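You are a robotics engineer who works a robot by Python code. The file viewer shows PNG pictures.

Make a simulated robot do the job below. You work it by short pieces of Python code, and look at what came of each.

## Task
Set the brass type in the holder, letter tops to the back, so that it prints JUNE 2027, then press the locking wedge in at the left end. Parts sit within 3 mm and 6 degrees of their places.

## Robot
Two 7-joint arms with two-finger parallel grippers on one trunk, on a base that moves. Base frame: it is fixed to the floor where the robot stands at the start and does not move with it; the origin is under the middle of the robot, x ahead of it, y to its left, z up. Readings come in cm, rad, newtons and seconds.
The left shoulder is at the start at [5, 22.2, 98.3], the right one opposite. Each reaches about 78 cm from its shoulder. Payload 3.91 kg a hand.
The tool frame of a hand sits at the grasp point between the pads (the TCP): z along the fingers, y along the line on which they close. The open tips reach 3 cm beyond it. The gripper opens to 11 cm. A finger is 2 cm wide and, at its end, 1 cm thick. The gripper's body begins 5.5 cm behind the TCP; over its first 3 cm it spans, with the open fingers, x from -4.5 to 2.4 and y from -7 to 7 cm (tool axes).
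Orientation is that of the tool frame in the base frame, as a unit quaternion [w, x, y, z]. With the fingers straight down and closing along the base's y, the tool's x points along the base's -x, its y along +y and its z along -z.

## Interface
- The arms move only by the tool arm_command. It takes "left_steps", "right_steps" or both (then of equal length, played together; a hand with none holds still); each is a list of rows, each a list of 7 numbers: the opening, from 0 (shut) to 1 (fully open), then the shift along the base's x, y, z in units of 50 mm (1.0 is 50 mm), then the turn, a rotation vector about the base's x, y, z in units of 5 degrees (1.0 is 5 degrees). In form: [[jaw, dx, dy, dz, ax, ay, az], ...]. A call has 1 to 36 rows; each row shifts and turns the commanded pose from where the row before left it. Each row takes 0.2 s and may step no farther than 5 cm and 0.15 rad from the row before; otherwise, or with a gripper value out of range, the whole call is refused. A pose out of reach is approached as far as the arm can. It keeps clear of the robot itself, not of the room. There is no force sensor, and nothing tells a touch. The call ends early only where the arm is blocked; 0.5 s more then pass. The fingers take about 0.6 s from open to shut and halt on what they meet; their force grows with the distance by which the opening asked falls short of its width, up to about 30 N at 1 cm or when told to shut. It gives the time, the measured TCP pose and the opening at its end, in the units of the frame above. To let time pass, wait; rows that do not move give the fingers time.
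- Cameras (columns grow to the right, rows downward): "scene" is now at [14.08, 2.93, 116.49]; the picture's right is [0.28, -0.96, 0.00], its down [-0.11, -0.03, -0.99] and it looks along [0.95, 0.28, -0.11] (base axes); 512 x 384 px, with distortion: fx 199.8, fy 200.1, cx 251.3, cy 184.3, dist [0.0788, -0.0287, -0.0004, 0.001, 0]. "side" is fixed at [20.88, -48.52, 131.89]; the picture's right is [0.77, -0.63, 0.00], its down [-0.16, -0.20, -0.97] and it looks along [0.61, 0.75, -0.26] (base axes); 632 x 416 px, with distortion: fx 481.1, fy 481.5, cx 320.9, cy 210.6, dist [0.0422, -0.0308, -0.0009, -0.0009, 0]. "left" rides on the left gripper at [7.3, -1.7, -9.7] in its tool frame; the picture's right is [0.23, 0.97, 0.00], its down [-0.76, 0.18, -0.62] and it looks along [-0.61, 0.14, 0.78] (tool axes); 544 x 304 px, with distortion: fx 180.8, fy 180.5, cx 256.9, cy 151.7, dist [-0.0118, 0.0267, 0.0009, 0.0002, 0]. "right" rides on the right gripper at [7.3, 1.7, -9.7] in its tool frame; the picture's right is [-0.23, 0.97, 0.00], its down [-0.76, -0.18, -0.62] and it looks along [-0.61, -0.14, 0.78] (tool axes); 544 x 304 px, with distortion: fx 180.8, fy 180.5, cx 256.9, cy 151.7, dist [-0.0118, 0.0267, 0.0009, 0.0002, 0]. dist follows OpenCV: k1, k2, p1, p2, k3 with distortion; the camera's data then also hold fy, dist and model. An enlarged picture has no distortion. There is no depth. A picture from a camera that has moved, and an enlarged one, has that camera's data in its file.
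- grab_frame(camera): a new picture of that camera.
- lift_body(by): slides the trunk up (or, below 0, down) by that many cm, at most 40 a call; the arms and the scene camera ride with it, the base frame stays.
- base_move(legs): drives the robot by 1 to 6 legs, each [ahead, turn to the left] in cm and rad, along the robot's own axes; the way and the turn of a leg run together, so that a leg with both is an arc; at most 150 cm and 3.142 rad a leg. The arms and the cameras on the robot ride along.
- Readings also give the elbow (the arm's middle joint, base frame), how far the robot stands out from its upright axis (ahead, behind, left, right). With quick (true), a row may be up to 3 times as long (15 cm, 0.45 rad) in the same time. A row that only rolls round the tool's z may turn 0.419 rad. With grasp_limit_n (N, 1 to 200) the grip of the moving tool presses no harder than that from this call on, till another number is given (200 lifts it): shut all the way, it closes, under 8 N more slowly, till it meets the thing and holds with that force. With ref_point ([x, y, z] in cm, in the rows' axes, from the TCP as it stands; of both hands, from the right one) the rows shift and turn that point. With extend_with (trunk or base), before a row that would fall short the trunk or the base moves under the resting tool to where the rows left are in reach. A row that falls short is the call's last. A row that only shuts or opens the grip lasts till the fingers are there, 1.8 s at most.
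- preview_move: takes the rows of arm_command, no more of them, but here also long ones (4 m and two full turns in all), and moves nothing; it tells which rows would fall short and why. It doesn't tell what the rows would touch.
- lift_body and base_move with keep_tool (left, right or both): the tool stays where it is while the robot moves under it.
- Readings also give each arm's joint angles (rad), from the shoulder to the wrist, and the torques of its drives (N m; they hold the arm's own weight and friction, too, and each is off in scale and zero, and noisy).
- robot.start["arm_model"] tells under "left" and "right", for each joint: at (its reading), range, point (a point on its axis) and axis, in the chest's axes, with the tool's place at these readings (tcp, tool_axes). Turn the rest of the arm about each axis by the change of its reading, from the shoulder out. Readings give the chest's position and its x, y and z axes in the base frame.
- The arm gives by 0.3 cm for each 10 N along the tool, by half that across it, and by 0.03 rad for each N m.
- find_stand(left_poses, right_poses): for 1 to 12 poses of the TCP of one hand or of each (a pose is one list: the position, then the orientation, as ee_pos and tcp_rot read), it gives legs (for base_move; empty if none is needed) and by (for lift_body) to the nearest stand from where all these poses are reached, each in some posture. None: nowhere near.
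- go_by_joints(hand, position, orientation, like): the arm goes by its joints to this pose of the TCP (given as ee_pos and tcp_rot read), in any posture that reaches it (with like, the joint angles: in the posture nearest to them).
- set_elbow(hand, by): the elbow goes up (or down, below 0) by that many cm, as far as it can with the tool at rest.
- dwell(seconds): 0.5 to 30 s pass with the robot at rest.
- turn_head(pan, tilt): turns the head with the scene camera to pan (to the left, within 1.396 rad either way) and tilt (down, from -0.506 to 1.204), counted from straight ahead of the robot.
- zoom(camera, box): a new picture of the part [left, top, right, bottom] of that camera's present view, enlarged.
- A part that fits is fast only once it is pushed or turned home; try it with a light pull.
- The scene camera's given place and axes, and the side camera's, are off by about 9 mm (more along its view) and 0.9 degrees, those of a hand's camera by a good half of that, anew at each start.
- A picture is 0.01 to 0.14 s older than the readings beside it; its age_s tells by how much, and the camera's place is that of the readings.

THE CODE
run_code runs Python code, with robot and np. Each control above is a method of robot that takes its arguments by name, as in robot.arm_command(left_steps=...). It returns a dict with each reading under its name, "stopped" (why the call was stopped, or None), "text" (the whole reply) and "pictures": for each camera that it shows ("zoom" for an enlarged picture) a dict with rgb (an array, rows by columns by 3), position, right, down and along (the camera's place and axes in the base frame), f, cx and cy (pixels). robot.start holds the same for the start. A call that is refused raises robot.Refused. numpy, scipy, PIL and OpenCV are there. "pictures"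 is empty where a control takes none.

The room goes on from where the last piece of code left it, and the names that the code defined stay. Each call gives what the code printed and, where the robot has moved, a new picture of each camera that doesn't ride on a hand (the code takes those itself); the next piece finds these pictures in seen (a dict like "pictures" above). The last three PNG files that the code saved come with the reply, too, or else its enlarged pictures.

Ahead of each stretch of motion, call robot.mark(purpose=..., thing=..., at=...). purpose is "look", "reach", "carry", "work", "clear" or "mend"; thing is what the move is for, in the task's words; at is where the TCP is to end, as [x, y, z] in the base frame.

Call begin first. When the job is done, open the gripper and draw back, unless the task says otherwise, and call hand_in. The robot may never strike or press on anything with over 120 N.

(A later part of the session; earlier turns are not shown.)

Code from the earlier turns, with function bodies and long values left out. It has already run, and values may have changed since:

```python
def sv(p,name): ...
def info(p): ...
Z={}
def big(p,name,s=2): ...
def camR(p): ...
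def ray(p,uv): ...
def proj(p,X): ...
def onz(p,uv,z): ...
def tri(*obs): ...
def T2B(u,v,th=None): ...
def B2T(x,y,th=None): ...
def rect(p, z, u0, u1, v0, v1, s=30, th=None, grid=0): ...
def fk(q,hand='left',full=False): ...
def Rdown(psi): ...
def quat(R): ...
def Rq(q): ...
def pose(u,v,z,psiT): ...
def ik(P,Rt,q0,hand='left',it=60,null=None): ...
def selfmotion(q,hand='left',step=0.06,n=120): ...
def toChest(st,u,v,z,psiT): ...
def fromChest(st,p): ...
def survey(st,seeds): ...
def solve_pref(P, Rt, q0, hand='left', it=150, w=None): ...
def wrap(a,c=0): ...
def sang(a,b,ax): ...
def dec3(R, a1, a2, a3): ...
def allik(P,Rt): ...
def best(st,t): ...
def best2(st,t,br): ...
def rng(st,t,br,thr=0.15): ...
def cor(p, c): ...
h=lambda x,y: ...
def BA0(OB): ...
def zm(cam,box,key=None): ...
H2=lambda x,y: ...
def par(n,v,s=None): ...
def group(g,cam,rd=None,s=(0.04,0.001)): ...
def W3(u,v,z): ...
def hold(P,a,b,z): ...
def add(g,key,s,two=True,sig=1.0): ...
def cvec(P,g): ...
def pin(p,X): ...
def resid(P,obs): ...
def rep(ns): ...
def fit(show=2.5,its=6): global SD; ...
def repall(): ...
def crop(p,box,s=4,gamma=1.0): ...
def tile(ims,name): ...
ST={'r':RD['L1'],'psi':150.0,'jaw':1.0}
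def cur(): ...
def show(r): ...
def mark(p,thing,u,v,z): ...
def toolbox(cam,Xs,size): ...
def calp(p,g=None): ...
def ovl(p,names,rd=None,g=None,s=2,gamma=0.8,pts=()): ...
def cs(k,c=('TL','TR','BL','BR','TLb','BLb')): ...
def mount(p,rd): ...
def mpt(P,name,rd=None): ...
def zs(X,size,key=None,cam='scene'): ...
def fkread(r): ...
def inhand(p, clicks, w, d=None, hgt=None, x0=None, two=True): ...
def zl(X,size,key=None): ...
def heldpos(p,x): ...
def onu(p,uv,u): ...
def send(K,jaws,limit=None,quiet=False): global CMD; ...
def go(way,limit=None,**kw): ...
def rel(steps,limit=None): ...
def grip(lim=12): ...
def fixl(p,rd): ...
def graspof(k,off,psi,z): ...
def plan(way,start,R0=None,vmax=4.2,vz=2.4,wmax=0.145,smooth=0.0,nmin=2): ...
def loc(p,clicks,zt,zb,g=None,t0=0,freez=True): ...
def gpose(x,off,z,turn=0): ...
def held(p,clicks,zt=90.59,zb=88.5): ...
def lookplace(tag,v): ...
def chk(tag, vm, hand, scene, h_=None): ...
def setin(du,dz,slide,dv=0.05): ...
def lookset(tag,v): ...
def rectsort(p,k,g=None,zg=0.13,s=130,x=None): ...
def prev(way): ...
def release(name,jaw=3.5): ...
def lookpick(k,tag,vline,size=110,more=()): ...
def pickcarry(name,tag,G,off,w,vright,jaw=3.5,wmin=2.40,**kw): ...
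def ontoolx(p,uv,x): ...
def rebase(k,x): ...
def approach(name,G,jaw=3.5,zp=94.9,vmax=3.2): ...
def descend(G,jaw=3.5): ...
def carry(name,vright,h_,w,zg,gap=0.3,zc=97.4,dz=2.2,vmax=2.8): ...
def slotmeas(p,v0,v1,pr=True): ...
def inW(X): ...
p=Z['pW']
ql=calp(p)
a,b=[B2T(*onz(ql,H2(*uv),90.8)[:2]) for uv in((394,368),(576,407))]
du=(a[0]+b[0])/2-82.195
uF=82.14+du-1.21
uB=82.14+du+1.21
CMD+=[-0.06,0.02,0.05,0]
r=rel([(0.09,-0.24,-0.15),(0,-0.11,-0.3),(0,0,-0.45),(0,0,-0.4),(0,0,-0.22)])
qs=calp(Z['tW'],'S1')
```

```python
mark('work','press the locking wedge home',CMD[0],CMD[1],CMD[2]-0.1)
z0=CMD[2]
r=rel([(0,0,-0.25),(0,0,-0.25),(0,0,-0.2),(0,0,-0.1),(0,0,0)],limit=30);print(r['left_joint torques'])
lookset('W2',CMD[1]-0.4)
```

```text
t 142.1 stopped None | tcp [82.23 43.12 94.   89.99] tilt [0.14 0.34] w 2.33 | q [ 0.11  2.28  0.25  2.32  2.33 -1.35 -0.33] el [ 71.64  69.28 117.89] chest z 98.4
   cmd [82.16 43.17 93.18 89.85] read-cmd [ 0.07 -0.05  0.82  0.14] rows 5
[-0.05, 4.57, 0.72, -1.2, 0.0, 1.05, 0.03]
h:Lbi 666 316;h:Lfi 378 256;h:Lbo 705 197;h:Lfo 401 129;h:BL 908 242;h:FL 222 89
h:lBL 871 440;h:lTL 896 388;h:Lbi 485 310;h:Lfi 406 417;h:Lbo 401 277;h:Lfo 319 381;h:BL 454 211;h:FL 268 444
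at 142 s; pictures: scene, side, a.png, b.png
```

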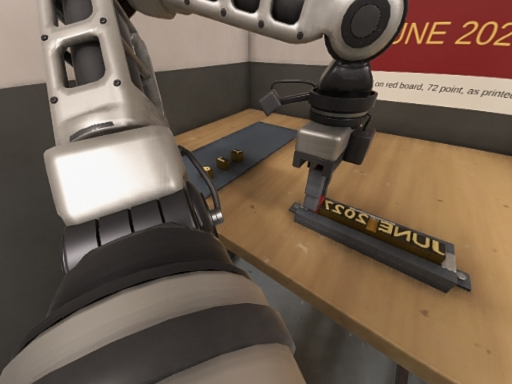

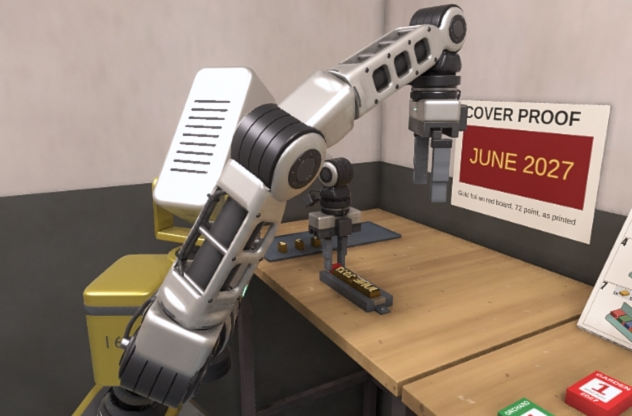

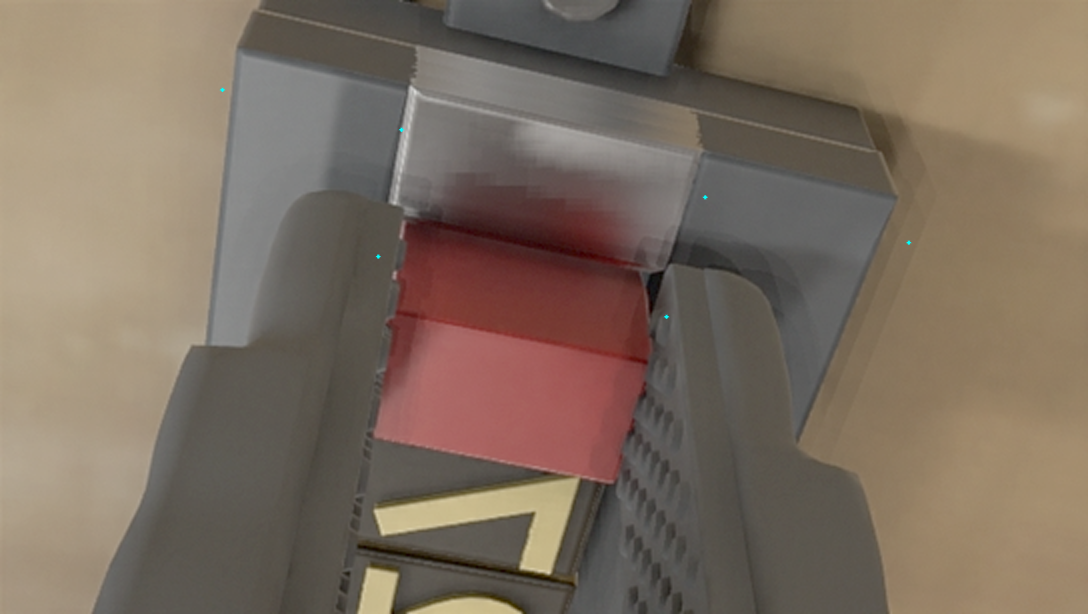

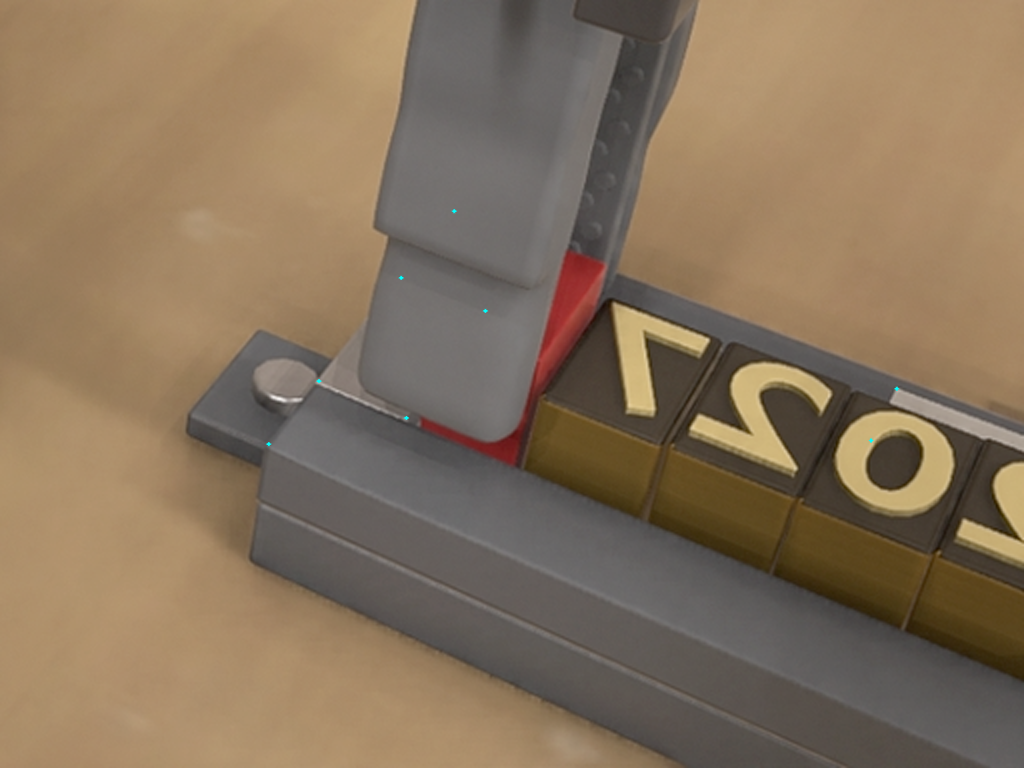

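```python
def force(r,t0):
    q=np.array(r['left_joint angles']);P,R,pts,axs=fk(q,full=True);J=np.cross(axs,(P-pts)/100)
    d=np.array(r['left_joint torques'])-t0;F=np.linalg.lstsq(J,-d,rcond=None)[0];return np.array(r['chest axes']).T@F
t0=np.array([3.1,5.62,3.5,-4.1,-0.02,-0.06,0.05]);print('force on hand',force(ST['r'],t0))
r=rel([(0,0,0.25),(0,0,0.25)]);print('force on hand',force(r,t0))
```

```text
force on hand [-0.68  3.83 16.94]
t 142.7 stopped None | tcp [82.23 43.12 94.   89.99] tilt [-0.03  0.32] w 2.33 | q [ 0.11  2.28  0.26  2.32  2.33 -1.35 -0.33] el [ 71.37  69.08 118.33] chest z 98.25
   cmd [82.16 43.17 93.68 89.85] read-cmd [ 0.07 -0.05  0.32  0.14] rows 2
force on hand [0.72 2.48 3.98]
at 143 s; pictures: scene, side
```

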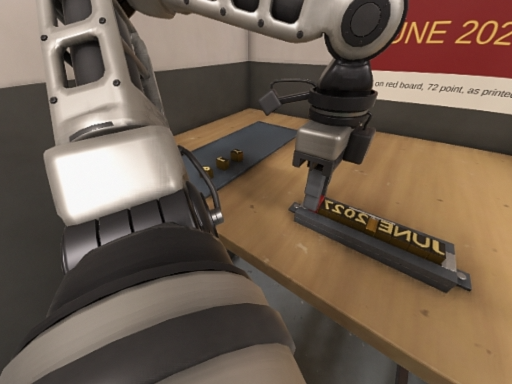

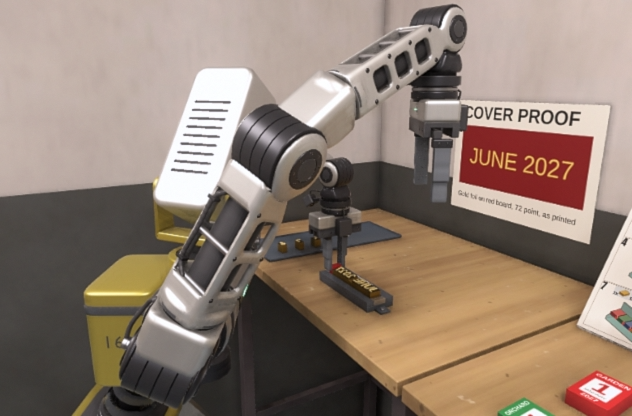

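```python
mark('work','try the locking wedge with a light pull',CMD[0],CMD[1],94.35)
r=rel([(0,0,0.3),(0,0,0.2),(0,0,0.17)],limit=2.5);print('force on hand',force(r,t0))
lookset('W3',CMD[1]-0.4)
```

```text
t 143.7 stopped None | tcp [82.06 43.2  94.38 90.08] tilt [0.05 0.41] w 2.43 | q [ 0.11  2.28  0.26  2.31  2.35 -1.36 -0.34] el [ 71.42  69.34 118.16] chest z 98.28
   cmd [82.16 43.17 94.35 89.85] read-cmd [-0.1   0.03  0.03  0.23] rows 3
force on hand [ 1.19 -0.81 -3.3 ]
h:Lbi 651 291;h:Lfi 381 233;h:Lbo 687 176;h:Lfo 403 111;h:BL 878 220;h:FL 236 73
h:lBL 868 439;h:lTL 894 387;h:Lbi 482 309;h:Lfi 402 417;h:Lbo 397 276;h:Lfo 315 380;h:BL 451 209;h:FL 264 443
at 144 s; pictures: scene, side, a.png, b.png
```

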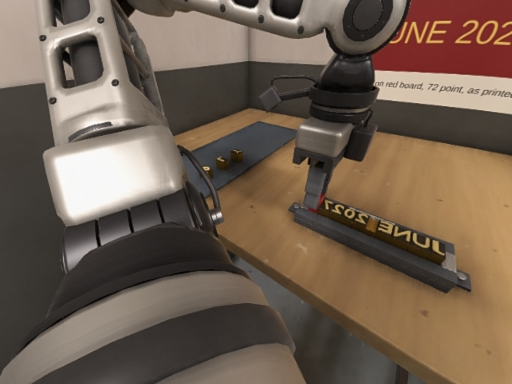

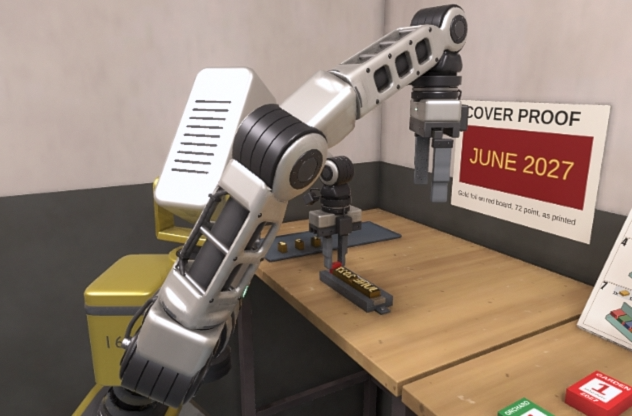

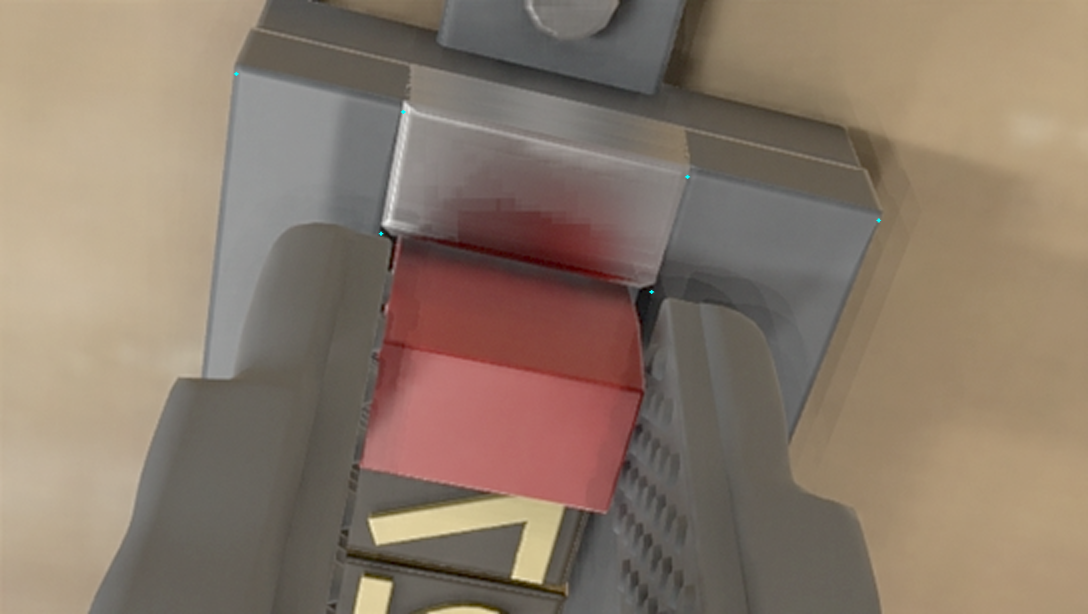

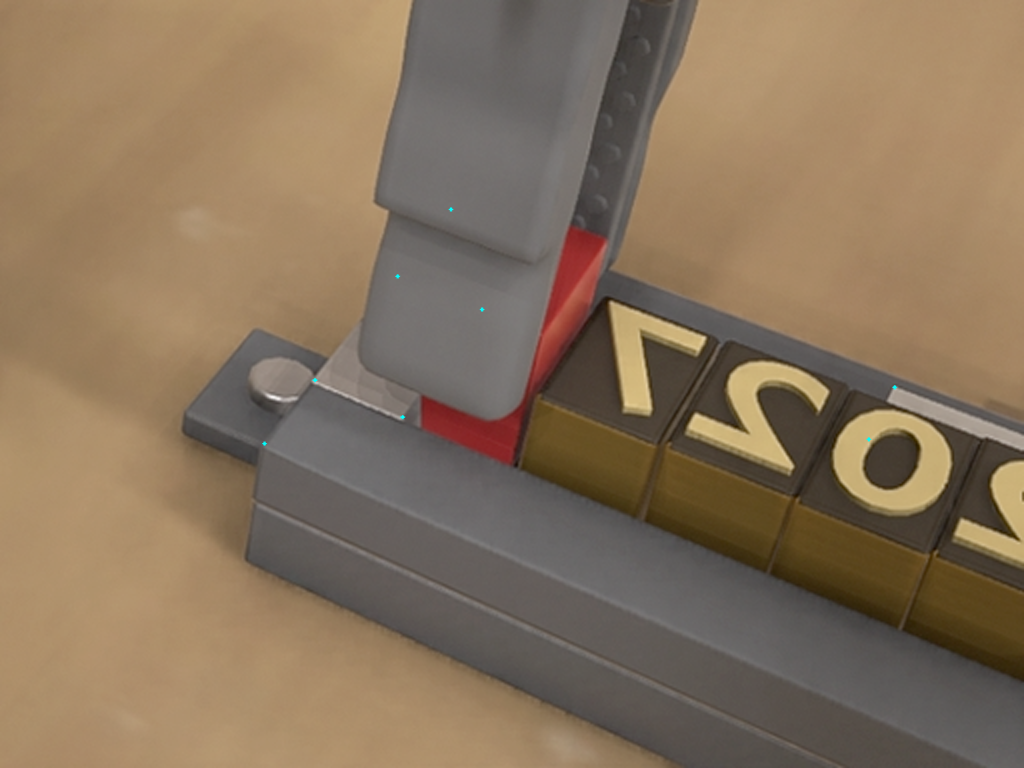

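```python
mark('work','press the locking wedge home',CMD[0],CMD[1],94.8)
r=rel([(0,0,-0.25),(0,0,-0.17)])
r=rel([(0,0,0,0,3.2)],limit=200)
r=rel([(0,0,0.6),(0,0,0.6),(0,0,0.2)])
r=rel([(0,0,0,0,0)],limit=12)
t1=np.array(r['left_joint torques'])
lookset('W4',CMD[1]-0.4)
```

```text
t 144.4 stopped None | tcp [82.12 43.07 93.99 90.08] tilt [0.05 0.41] w 2.42 | q [ 0.11  2.28  0.26  2.32  2.33 -1.35 -0.33] el [ 71.72  69.19 118.36] chest z 98.28
   cmd [82.16 43.17 93.93 89.85] read-cmd [-0.04 -0.1   0.06  0.23] rows 2
t 145.0 stopped None | tcp [82.12 43.1  93.99 90.08] tilt [0.05 0.41] w 3.22 | q [ 0.1   2.28  0.26  2.32  2.33 -1.35 -0.33] el [ 71.72  69.19 118.36] chest z 98.27
   cmd [82.16 43.17 93.93 89.85] read-cmd [-0.04 -0.07  0.06  0.23] rows 1
t 146.1 stopped None | tcp [82.17 43.16 95.35 90.08] tilt [0.05 0.41] w 3.22 | q [ 0.12  2.29  0.28  2.29  2.37 -1.39 -0.34] el [ 71.27  69.24 118.35] chest z 98.28
   cmd [82.16 43.17 95.33 89.85] read-cmd [ 0.01 -0.01  0.02  0.23] rows 3
t 147.7 stopped None | tcp [82.16 43.15 95.37 90.08] tilt [0.05 0.41] w 0.0 | q [ 0.12  2.29  0.28  2.29  2.37 -1.39 -0.34] el [ 71.27  69.24 118.35] chest z 98.28
   cmd [82.16 43.17 95.33 89.85] read-cmd [ 0.   -0.02  0.04  0.23] rows 1
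h:Lbi 638 289;h:Lfi 380 232;h:Lbo 672 177;h:Lfo 402 114;h:BL 854 219;h:FL 243 78
h:lBL 868 439;h:lTL 894 387;h:Lbi 481 309;h:Lfi 402 416;h:Lbo 397 276;h:Lfo 314 379;h:BL 450 209;h:FL 264 443
at 148 s; pictures: scene, side, a.png, b.png
```

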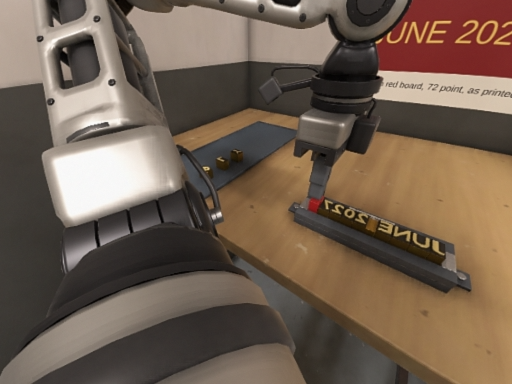

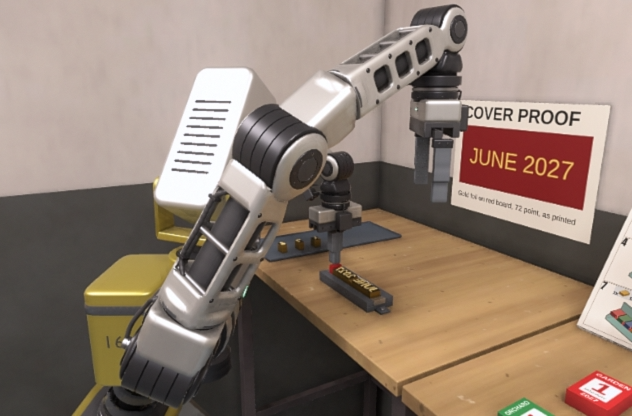

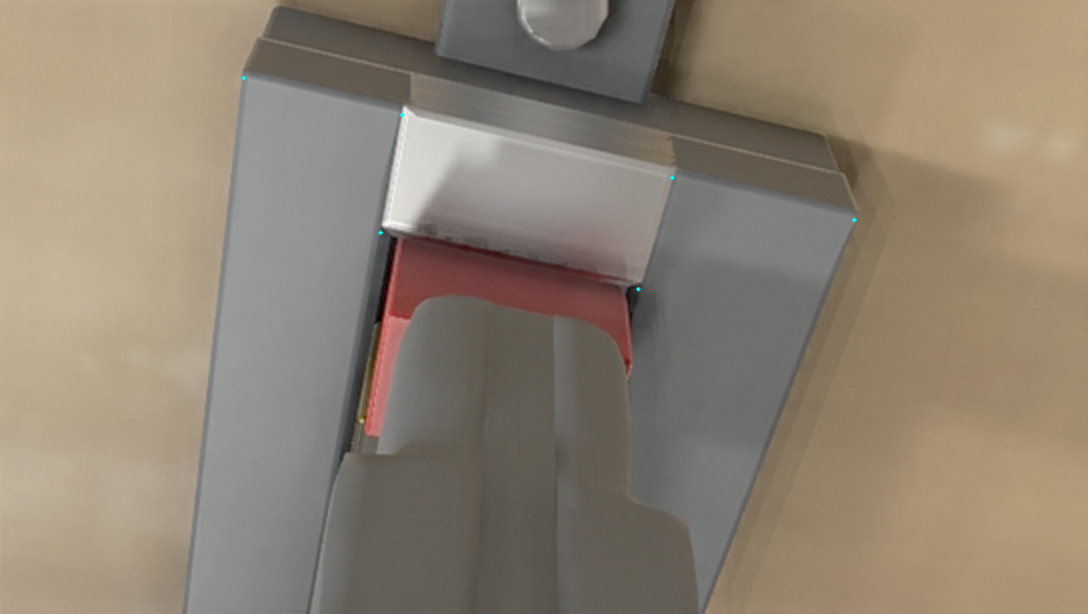

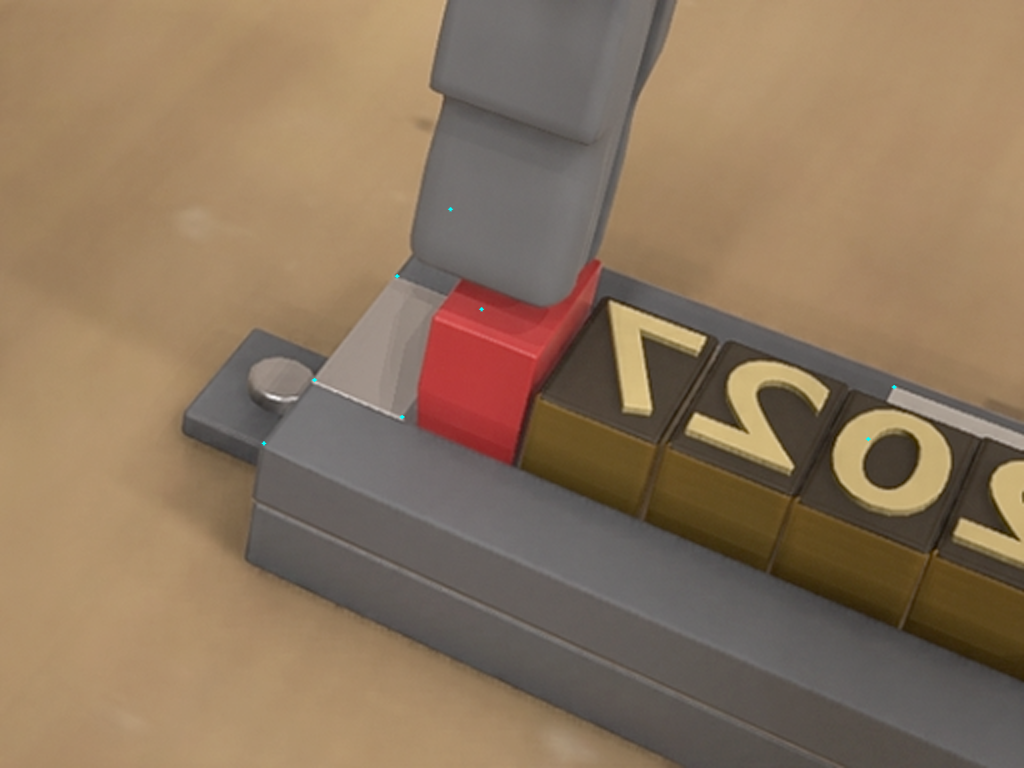

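```python
x=loc(Z['tW4'],'TR 601 262;BL 433 318;BR 536 359',91.82,89.22,'S1')
r=rel([(0,0,-0.4),(0,0,-0.35),(0,0,-0.35),(0,0,-0.35),(0,0,-0.35),(0,0,-0.3),(0,0,0),(0,0,0)]);print('force on hand',force(r,t1))
lookset('W5',CMD[1]-0.4)
```

```text
u 82.156 v 42.820 t 0.23 w 1.390 d 2.451 dz -0.004 res [ 0.2 -0.3 -0.1  0.3 -0.1 -0. ]
t 149.4 stopped None | tcp [82.03 43.15 94.88 89.99] tilt [0.31 0.19] w 0.0 | q [ 0.12  2.28  0.27  2.31  2.35 -1.37 -0.33] el [ 71.47  69.61 118.11] chest z 98.4
   cmd [82.16 43.17 93.23 89.85] read-cmd [-0.13 -0.02  1.65  0.14] rows 8
force on hand [-1.55  5.96 38.51]
h:Lbi 640 371;h:Lfi 352 312;h:Lbo 678 252;h:Lfo 375 185;h:BL 881 297;h:FL 196 146
h:lBL 870 439;h:lTL 896 388;h:Lbi 485 310;h:Lfi 406 417;h:Lbo 401 277;h:Lfo 319 380;h:BL 454 211;h:FL 269 443
at 149 s; pictures: scene, side, a.png, b.png
```

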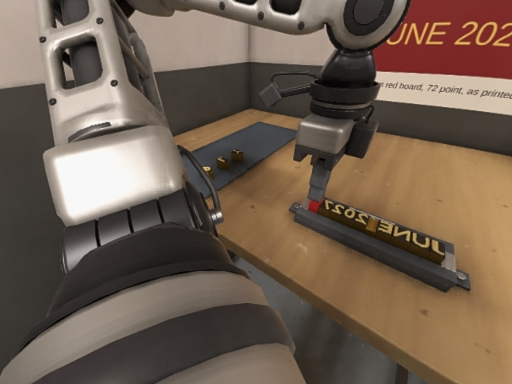

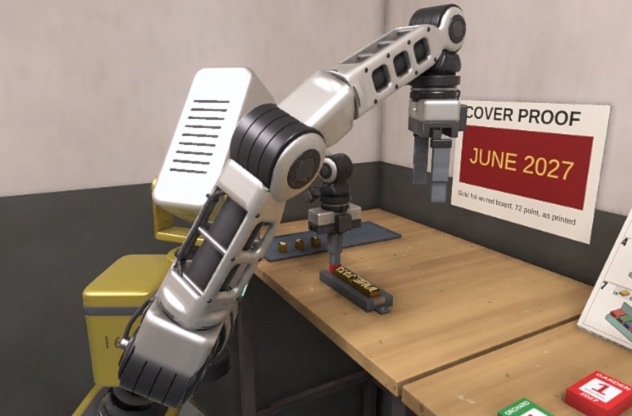

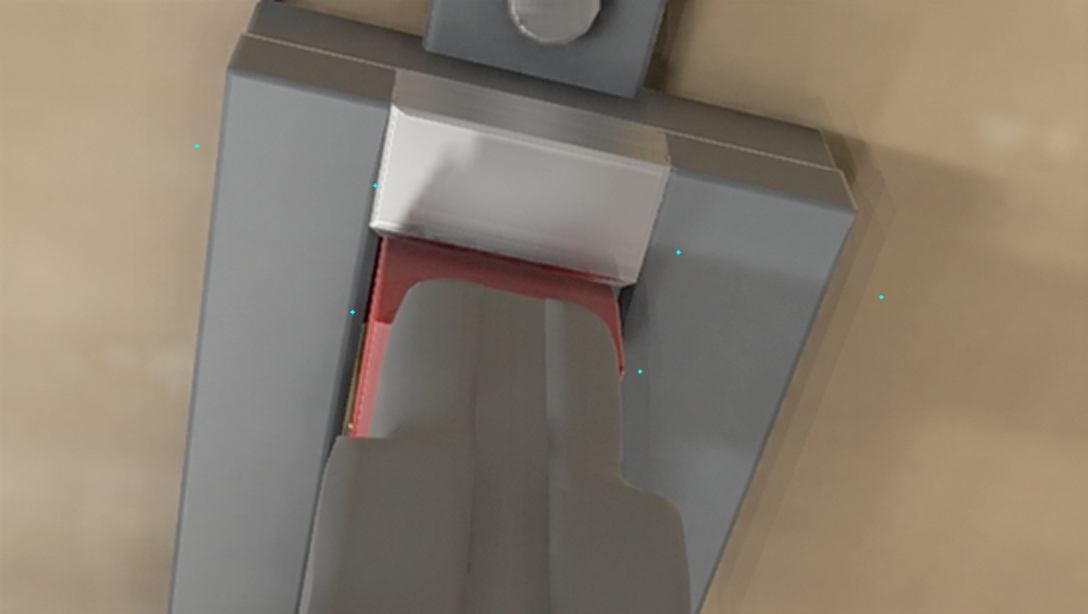

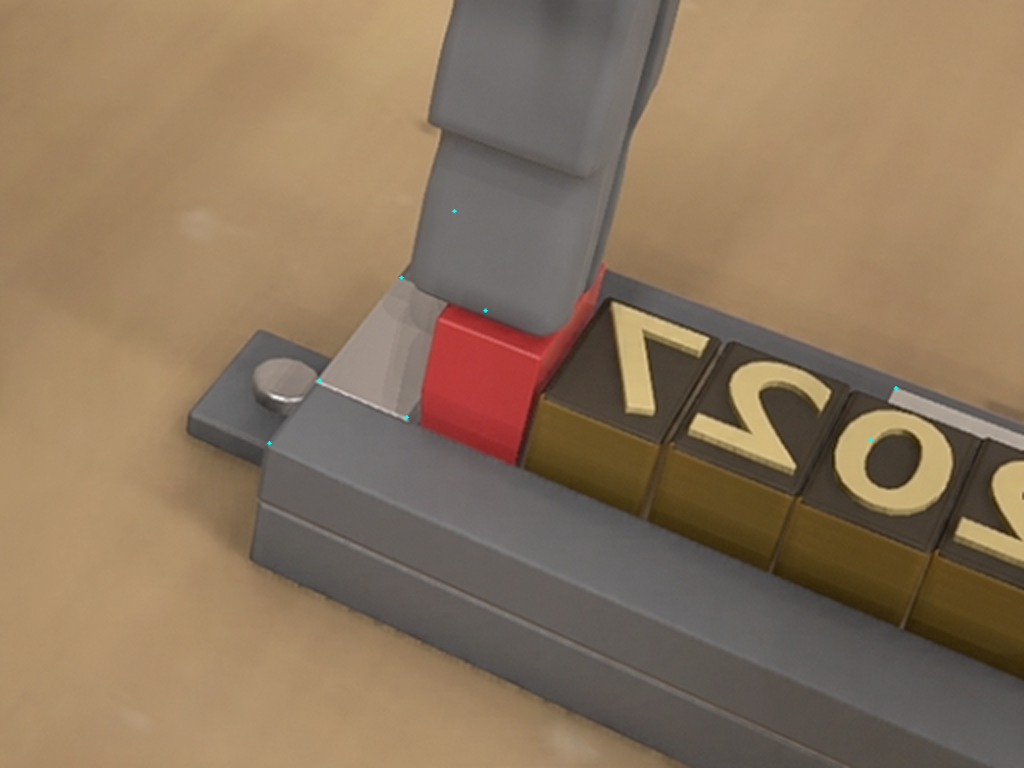

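```python
mark('work','try the locking wedge with a light pull',CMD[0],CMD[1],94.3)
r=rel([(0,0,0.7),(0,0,0.7),(0,0,0.7),(0,0,0,0,3.2)],limit=200)
if r['left_gripper_width']>3.0:
    r=rel([(0,0,-0.5),(0,0,-0.55),(0,0,-0.28)]);r=grip(2.5)
    lookset('W6',CMD[1]-0.4);a6=Z['tW6']
    r=rel([(0,0,0.18),(0,0,0.17)]);print('force on hand',force(r,t0))
    lookset('W7',CMD[1]-0.4)
    tile([crop(Z['tW6'],(180,100,340,260),4,0.7),crop(Z['tW7'],(180,100,340,260),4,0.7)],'c.png')
```

```text
t 150.5 stopped None | tcp [82.15 43.16 95.4  89.99] tilt [-0.01  0.16] w 3.19 | q [ 0.12  2.28  0.28  2.29  2.37 -1.4  -0.34] el [ 71.32  69.44 117.84] chest z 98.31
   cmd [82.16 43.17 95.33 89.85] read-cmd [-0.01 -0.01  0.07  0.14] rows 4
t 151.4 stopped None | tcp [82.08 43.12 94.06 89.99] tilt [-0.01  0.16] w 3.19 | q [ 0.11  2.27  0.26  2.32  2.33 -1.36 -0.32] el [ 71.91  69.44 117.98] chest z 98.33
   cmd [82.16 43.17 94.   89.85] read-cmd [-0.08 -0.05  0.06  0.14] rows 3
t 152.8 stopped None | tcp [82.08 43.12 94.08 89.99] tilt [-0.17  0.15] w 2.44 | q [ 0.11  2.27  0.26  2.32  2.33 -1.36 -0.32] el [ 71.91  69.44 117.98] chest z 98.33
   cmd [82.16 43.17 94.   89.85] read-cmd [-0.08 -0.05  0.08  0.14] rows 1
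h:Lbi 645 282;h:Lfi 370 223;h:Lbo 682 166;h:Lfo 392 100;h:BL 877 210;h:FL 222 61
h:lBL 868 439;h:lTL 894 387;h:Lbi 481 309;h:Lfi 402 416;h:Lbo 397 276;h:Lfo 314 379;h:BL 450 209;h:FL 264 443
t 153.6 stopped None | tcp [82.12 43.12 94.39 89.99] tilt [-0.01  0.16] w 2.45 | q [ 0.11  2.27  0.27  2.31  2.34 -1.37 -0.33] el [ 71.65  69.58 118.21] chest z 98.33
   cmd [82.16 43.17 94.35 89.85] read-cmd [-0.04 -0.05  0.04  0.14] rows 2
force on hand [ 1.49 -1.54 -3.82]
h:Lbi 643 291;h:Lfi 372 232;h:Lbo 679 176;h:Lfo 394 111;h:BL 871 219;h:FL 227 73
h:lBL 868 439;h:lTL 894 387;h:Lbi 481 309;h:Lfi 402 417;h:Lbo 397 276;h:Lfo 314 380;h:BL 450 209;h:FL 264 443
at 154 s; pictures: scene, side, a.png, b.png, c.png
```

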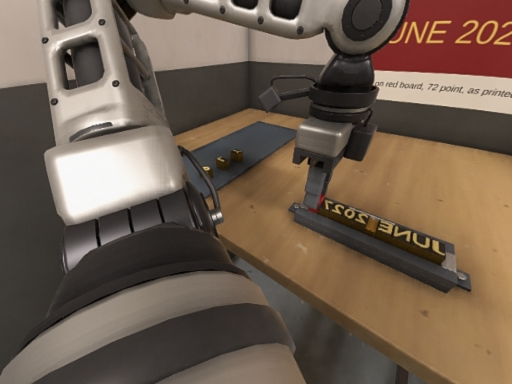

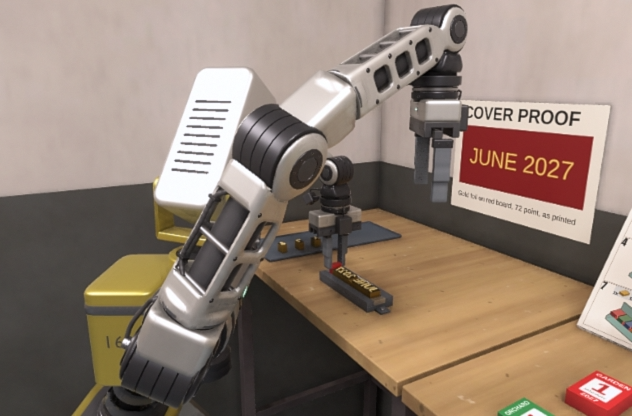

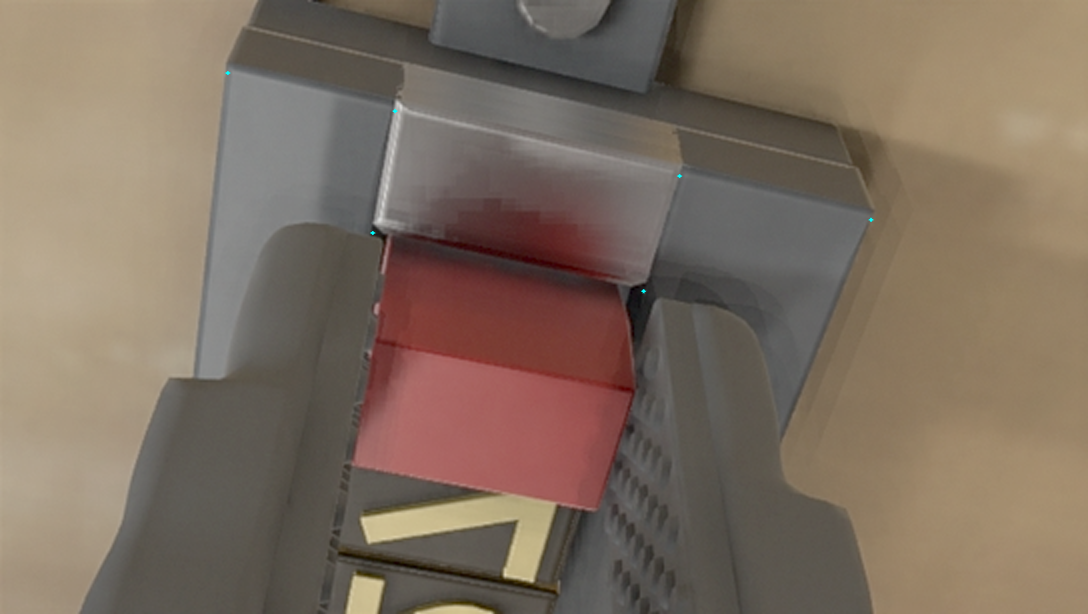

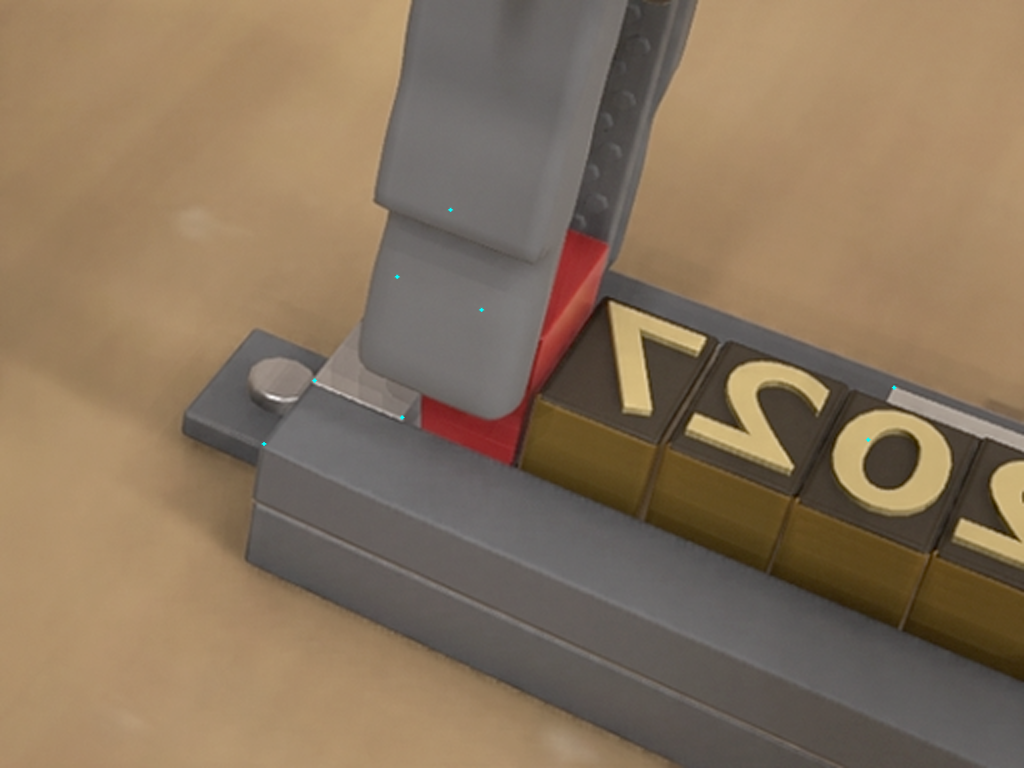

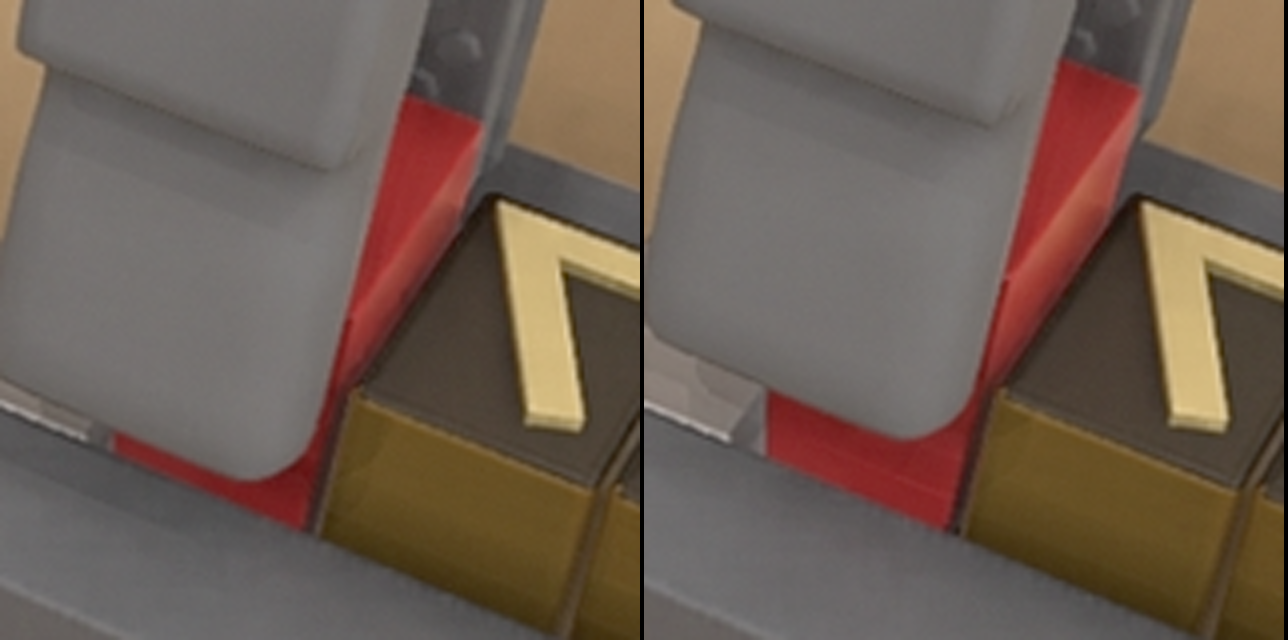

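```python
mark('mend','locking wedge snug against the type',CMD[0],CMD[1]-0.14,94.0)
r=rel([(0,-0.06,0.15),(-0.02,-0.09,0.0),(0,0,-0.28),(0,0,-0.25)],limit=30);print('force on hand',force(r,t0))
lookset('W8',42.77)
```

```text
t 154.6 stopped None | tcp [82.05 43.   94.05 89.99] tilt [-0.01  0.16] w 2.31 | q [ 0.11  2.29  0.26  2.32  2.34 -1.35 -0.33] el [ 71.8   69.16 118.16] chest z 98.35
   cmd [82.14 43.02 93.97 89.85] read-cmd [-0.09 -0.02  0.08  0.14] rows 4
force on hand [ 1.31 -1.3  -0.69]
h:Lbi 651 287;h:Lfi 373 228;h:Lbo 688 169;h:Lfo 396 103;h:BL 885 214;h:FL 224 64
h:lBL 867 440;h:lTL 893 388;h:Lbi 481 310;h:Lfi 402 418;h:Lbo 397 277;h:Lfo 314 381;h:BL 450 210;h:FL 264 444
at 155 s; pictures: scene, side, a.png, b.png
```

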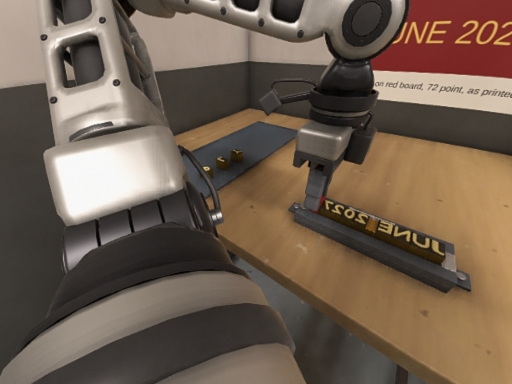

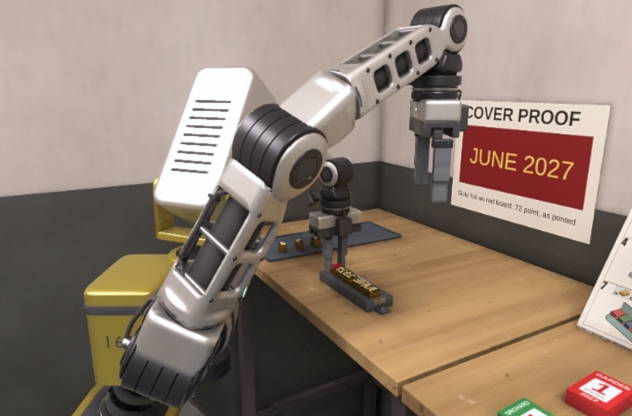

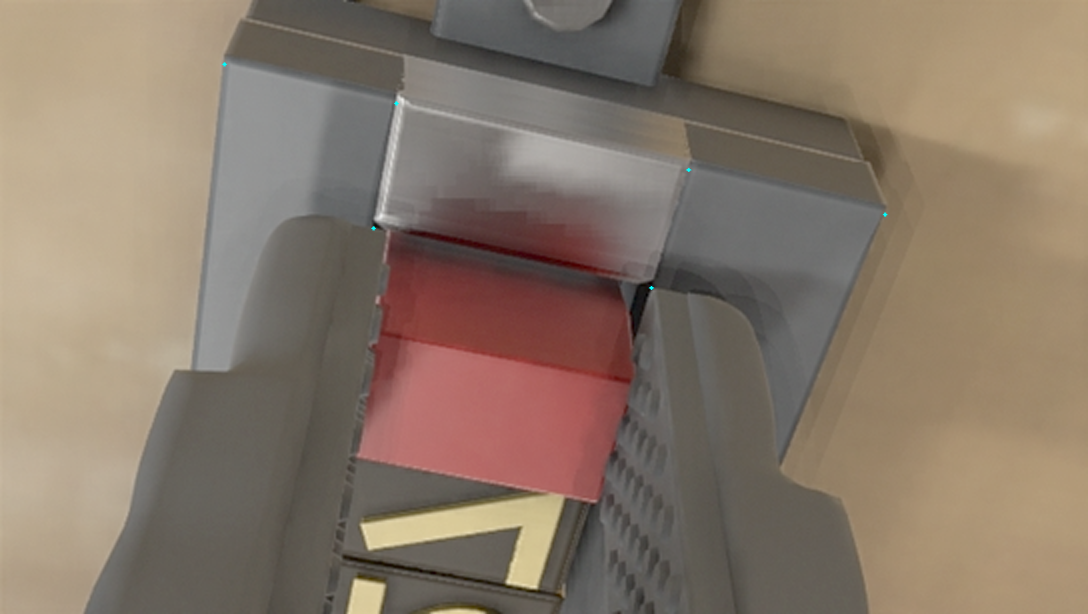

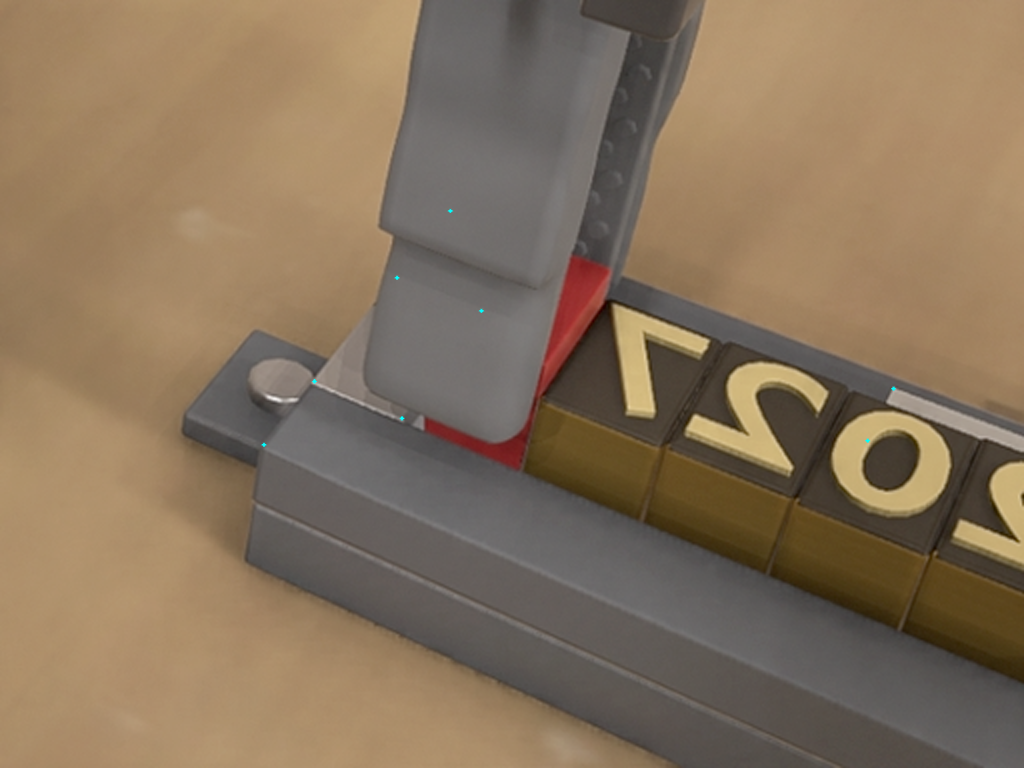

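```python
qs=calp(Z['tW8'],'S1');print('top back R',onu(qs,H2(612,268),83.33),'R at rail',onu(qs,H2(521,470),80.91),'7',onu(qs,H2(541,398),80.86))
mark('work','press the locking wedge home',CMD[0],CMD[1],93.9)
r=rel([(0,0,-0.4),(0,0,-0.4),(0,0,-0.4),(0,0,-0.3),(0,0,0),(0,0,0)]);print('force on hand',force(r,t0))
lookset('W9',42.77)
```

```text
top back R [83.33 41.97 91.84] R at rail [80.91 41.96 90.  ] 7 [80.86 41.93 91.33]
t 156.0 stopped None | tcp [82.16 42.86 93.65 89.92] tilt [ 0.57 -0.04] w 2.37 | q [ 0.1   2.28  0.25  2.33  2.32 -1.33 -0.32] el [ 71.72  69.5  118.04] chest z 98.37
   cmd [82.14 43.02 92.47 89.85] read-cmd [ 0.02 -0.16  1.18  0.07] rows 6
force on hand [-0.39  1.97 27.93]
h:Lbi 659 365;h:Lfi 357 305;h:Lbo 700 242;h:Lfo 381 173;h:BL 913 288;h:FL 192 132
h:lBL 867 439;h:lTL 893 387;h:Lbi 482 310;h:Lfi 403 417;h:Lbo 398 277;h:Lfo 316 380;h:BL 451 210;h:FL 266 443
at 156 s; pictures: scene, side, a.png, b.png
```

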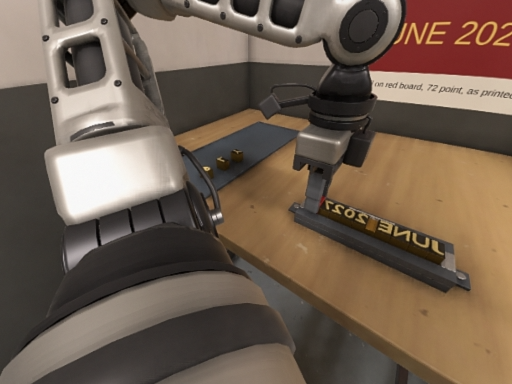

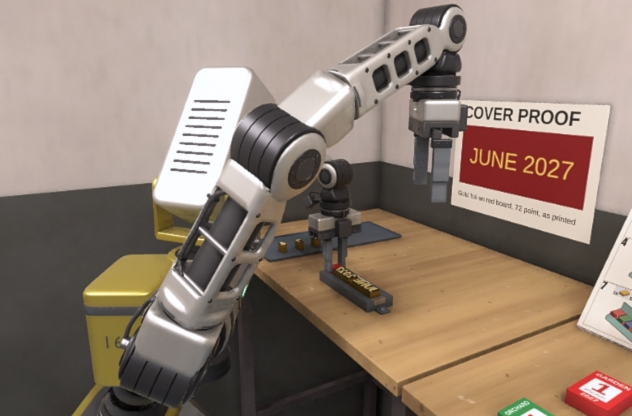

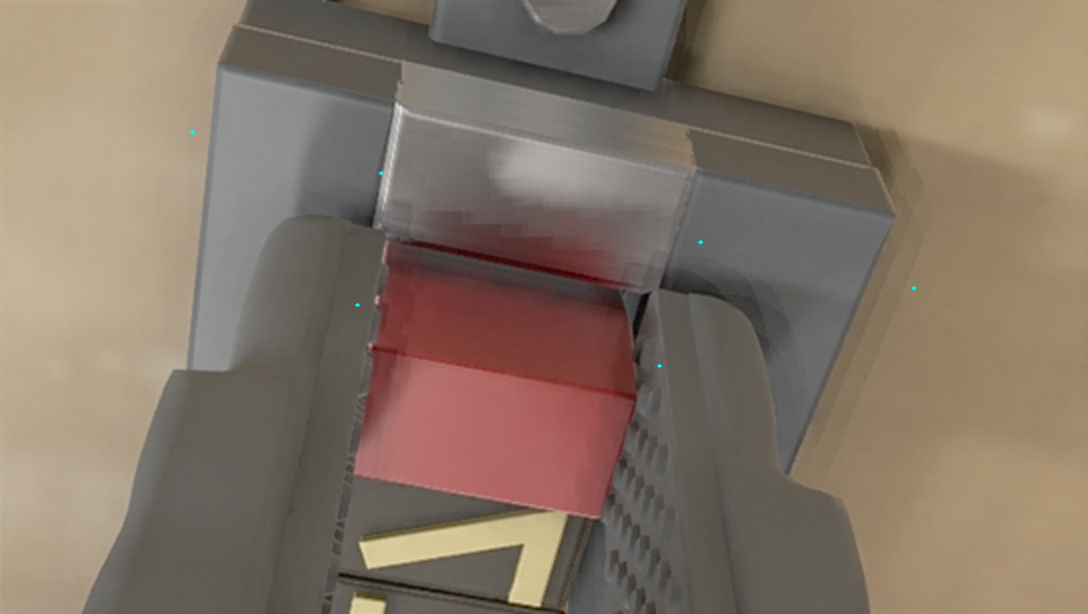

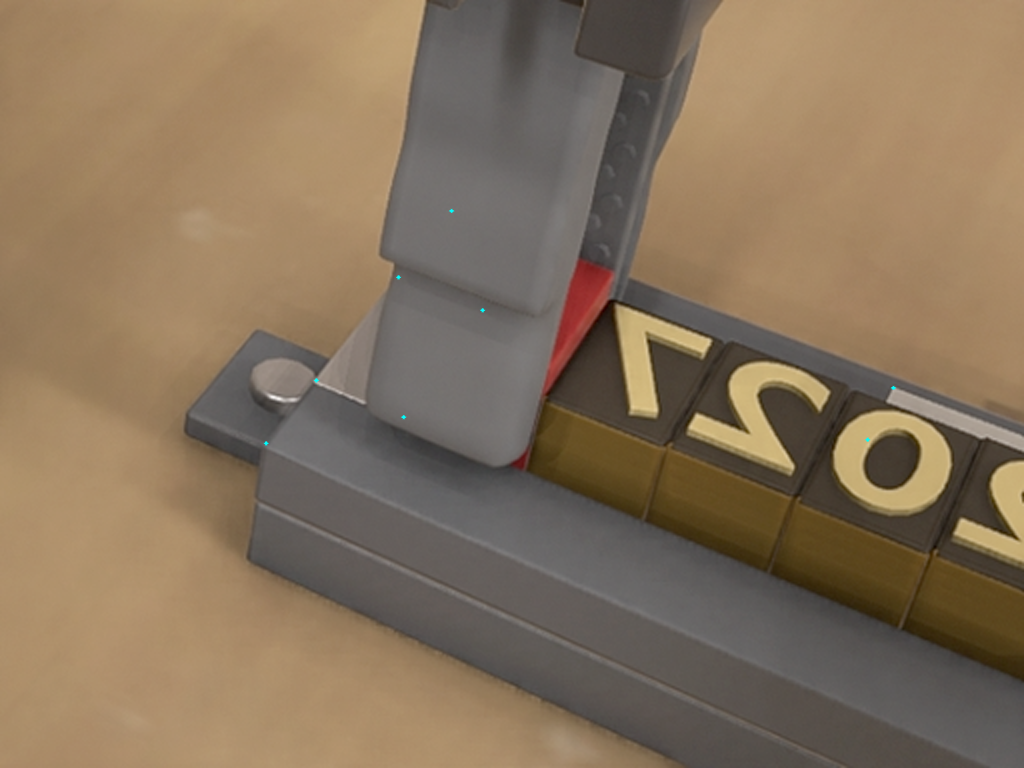

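```python
mark('work','try the locking wedge with a light pull',CMD[0],CMD[1],93.95)
r=rel([(0,0,0.55),(0,0,0.5)]);print('force on hand',force(r,t0))
r=rel([(0,0,0.2),(0,0,0.2)],limit=2.5);print('force on hand',force(r,t0))
lookset('W10',42.77)
tile([crop(Z['tW9'],(180,100,340,260),4,0.7),crop(Z['tW10'],(180,100,340,260),4,0.7)],'c.png')
```

```text
t 156.7 stopped None | tcp [82.19 42.86 93.62 90.08] tilt [0.16 0.01] w 2.37 | q [ 0.1   2.28  0.26  2.33  2.33 -1.33 -0.32] el [ 71.72  69.5  118.04] chest z 98.35
   cmd [82.14 43.02 93.52 89.85] read-cmd [ 0.05 -0.16  0.1   0.23] rows 2
force on hand [ 1.86 -2.11 -1.05]
t 157.5 stopped None | tcp [82.   43.06 93.92 90.08] tilt [0.07 0.09] w 2.41 | q [ 0.11  2.28  0.26  2.33  2.33 -1.34 -0.33] el [ 71.64  69.06 118.22] chest z 98.39
   cmd [82.14 43.02 93.92 89.85] read-cmd [-0.14  0.04  0.    0.23] rows 2
force on hand [ 1.45 -1.61 -3.88]
h:Lbi 643 286;h:Lfi 365 226;h:Lbo 681 168;h:Lfo 388 101;h:BL 877 213;h:FL 215 62
h:lBL 867 440;h:lTL 893 388;h:Lbi 481 310;h:Lfi 401 418;h:Lbo 396 277;h:Lfo 314 381;h:BL 450 210;h:FL 263 444
at 157 s; pictures: scene, side, a.png, b.png, c.png
```

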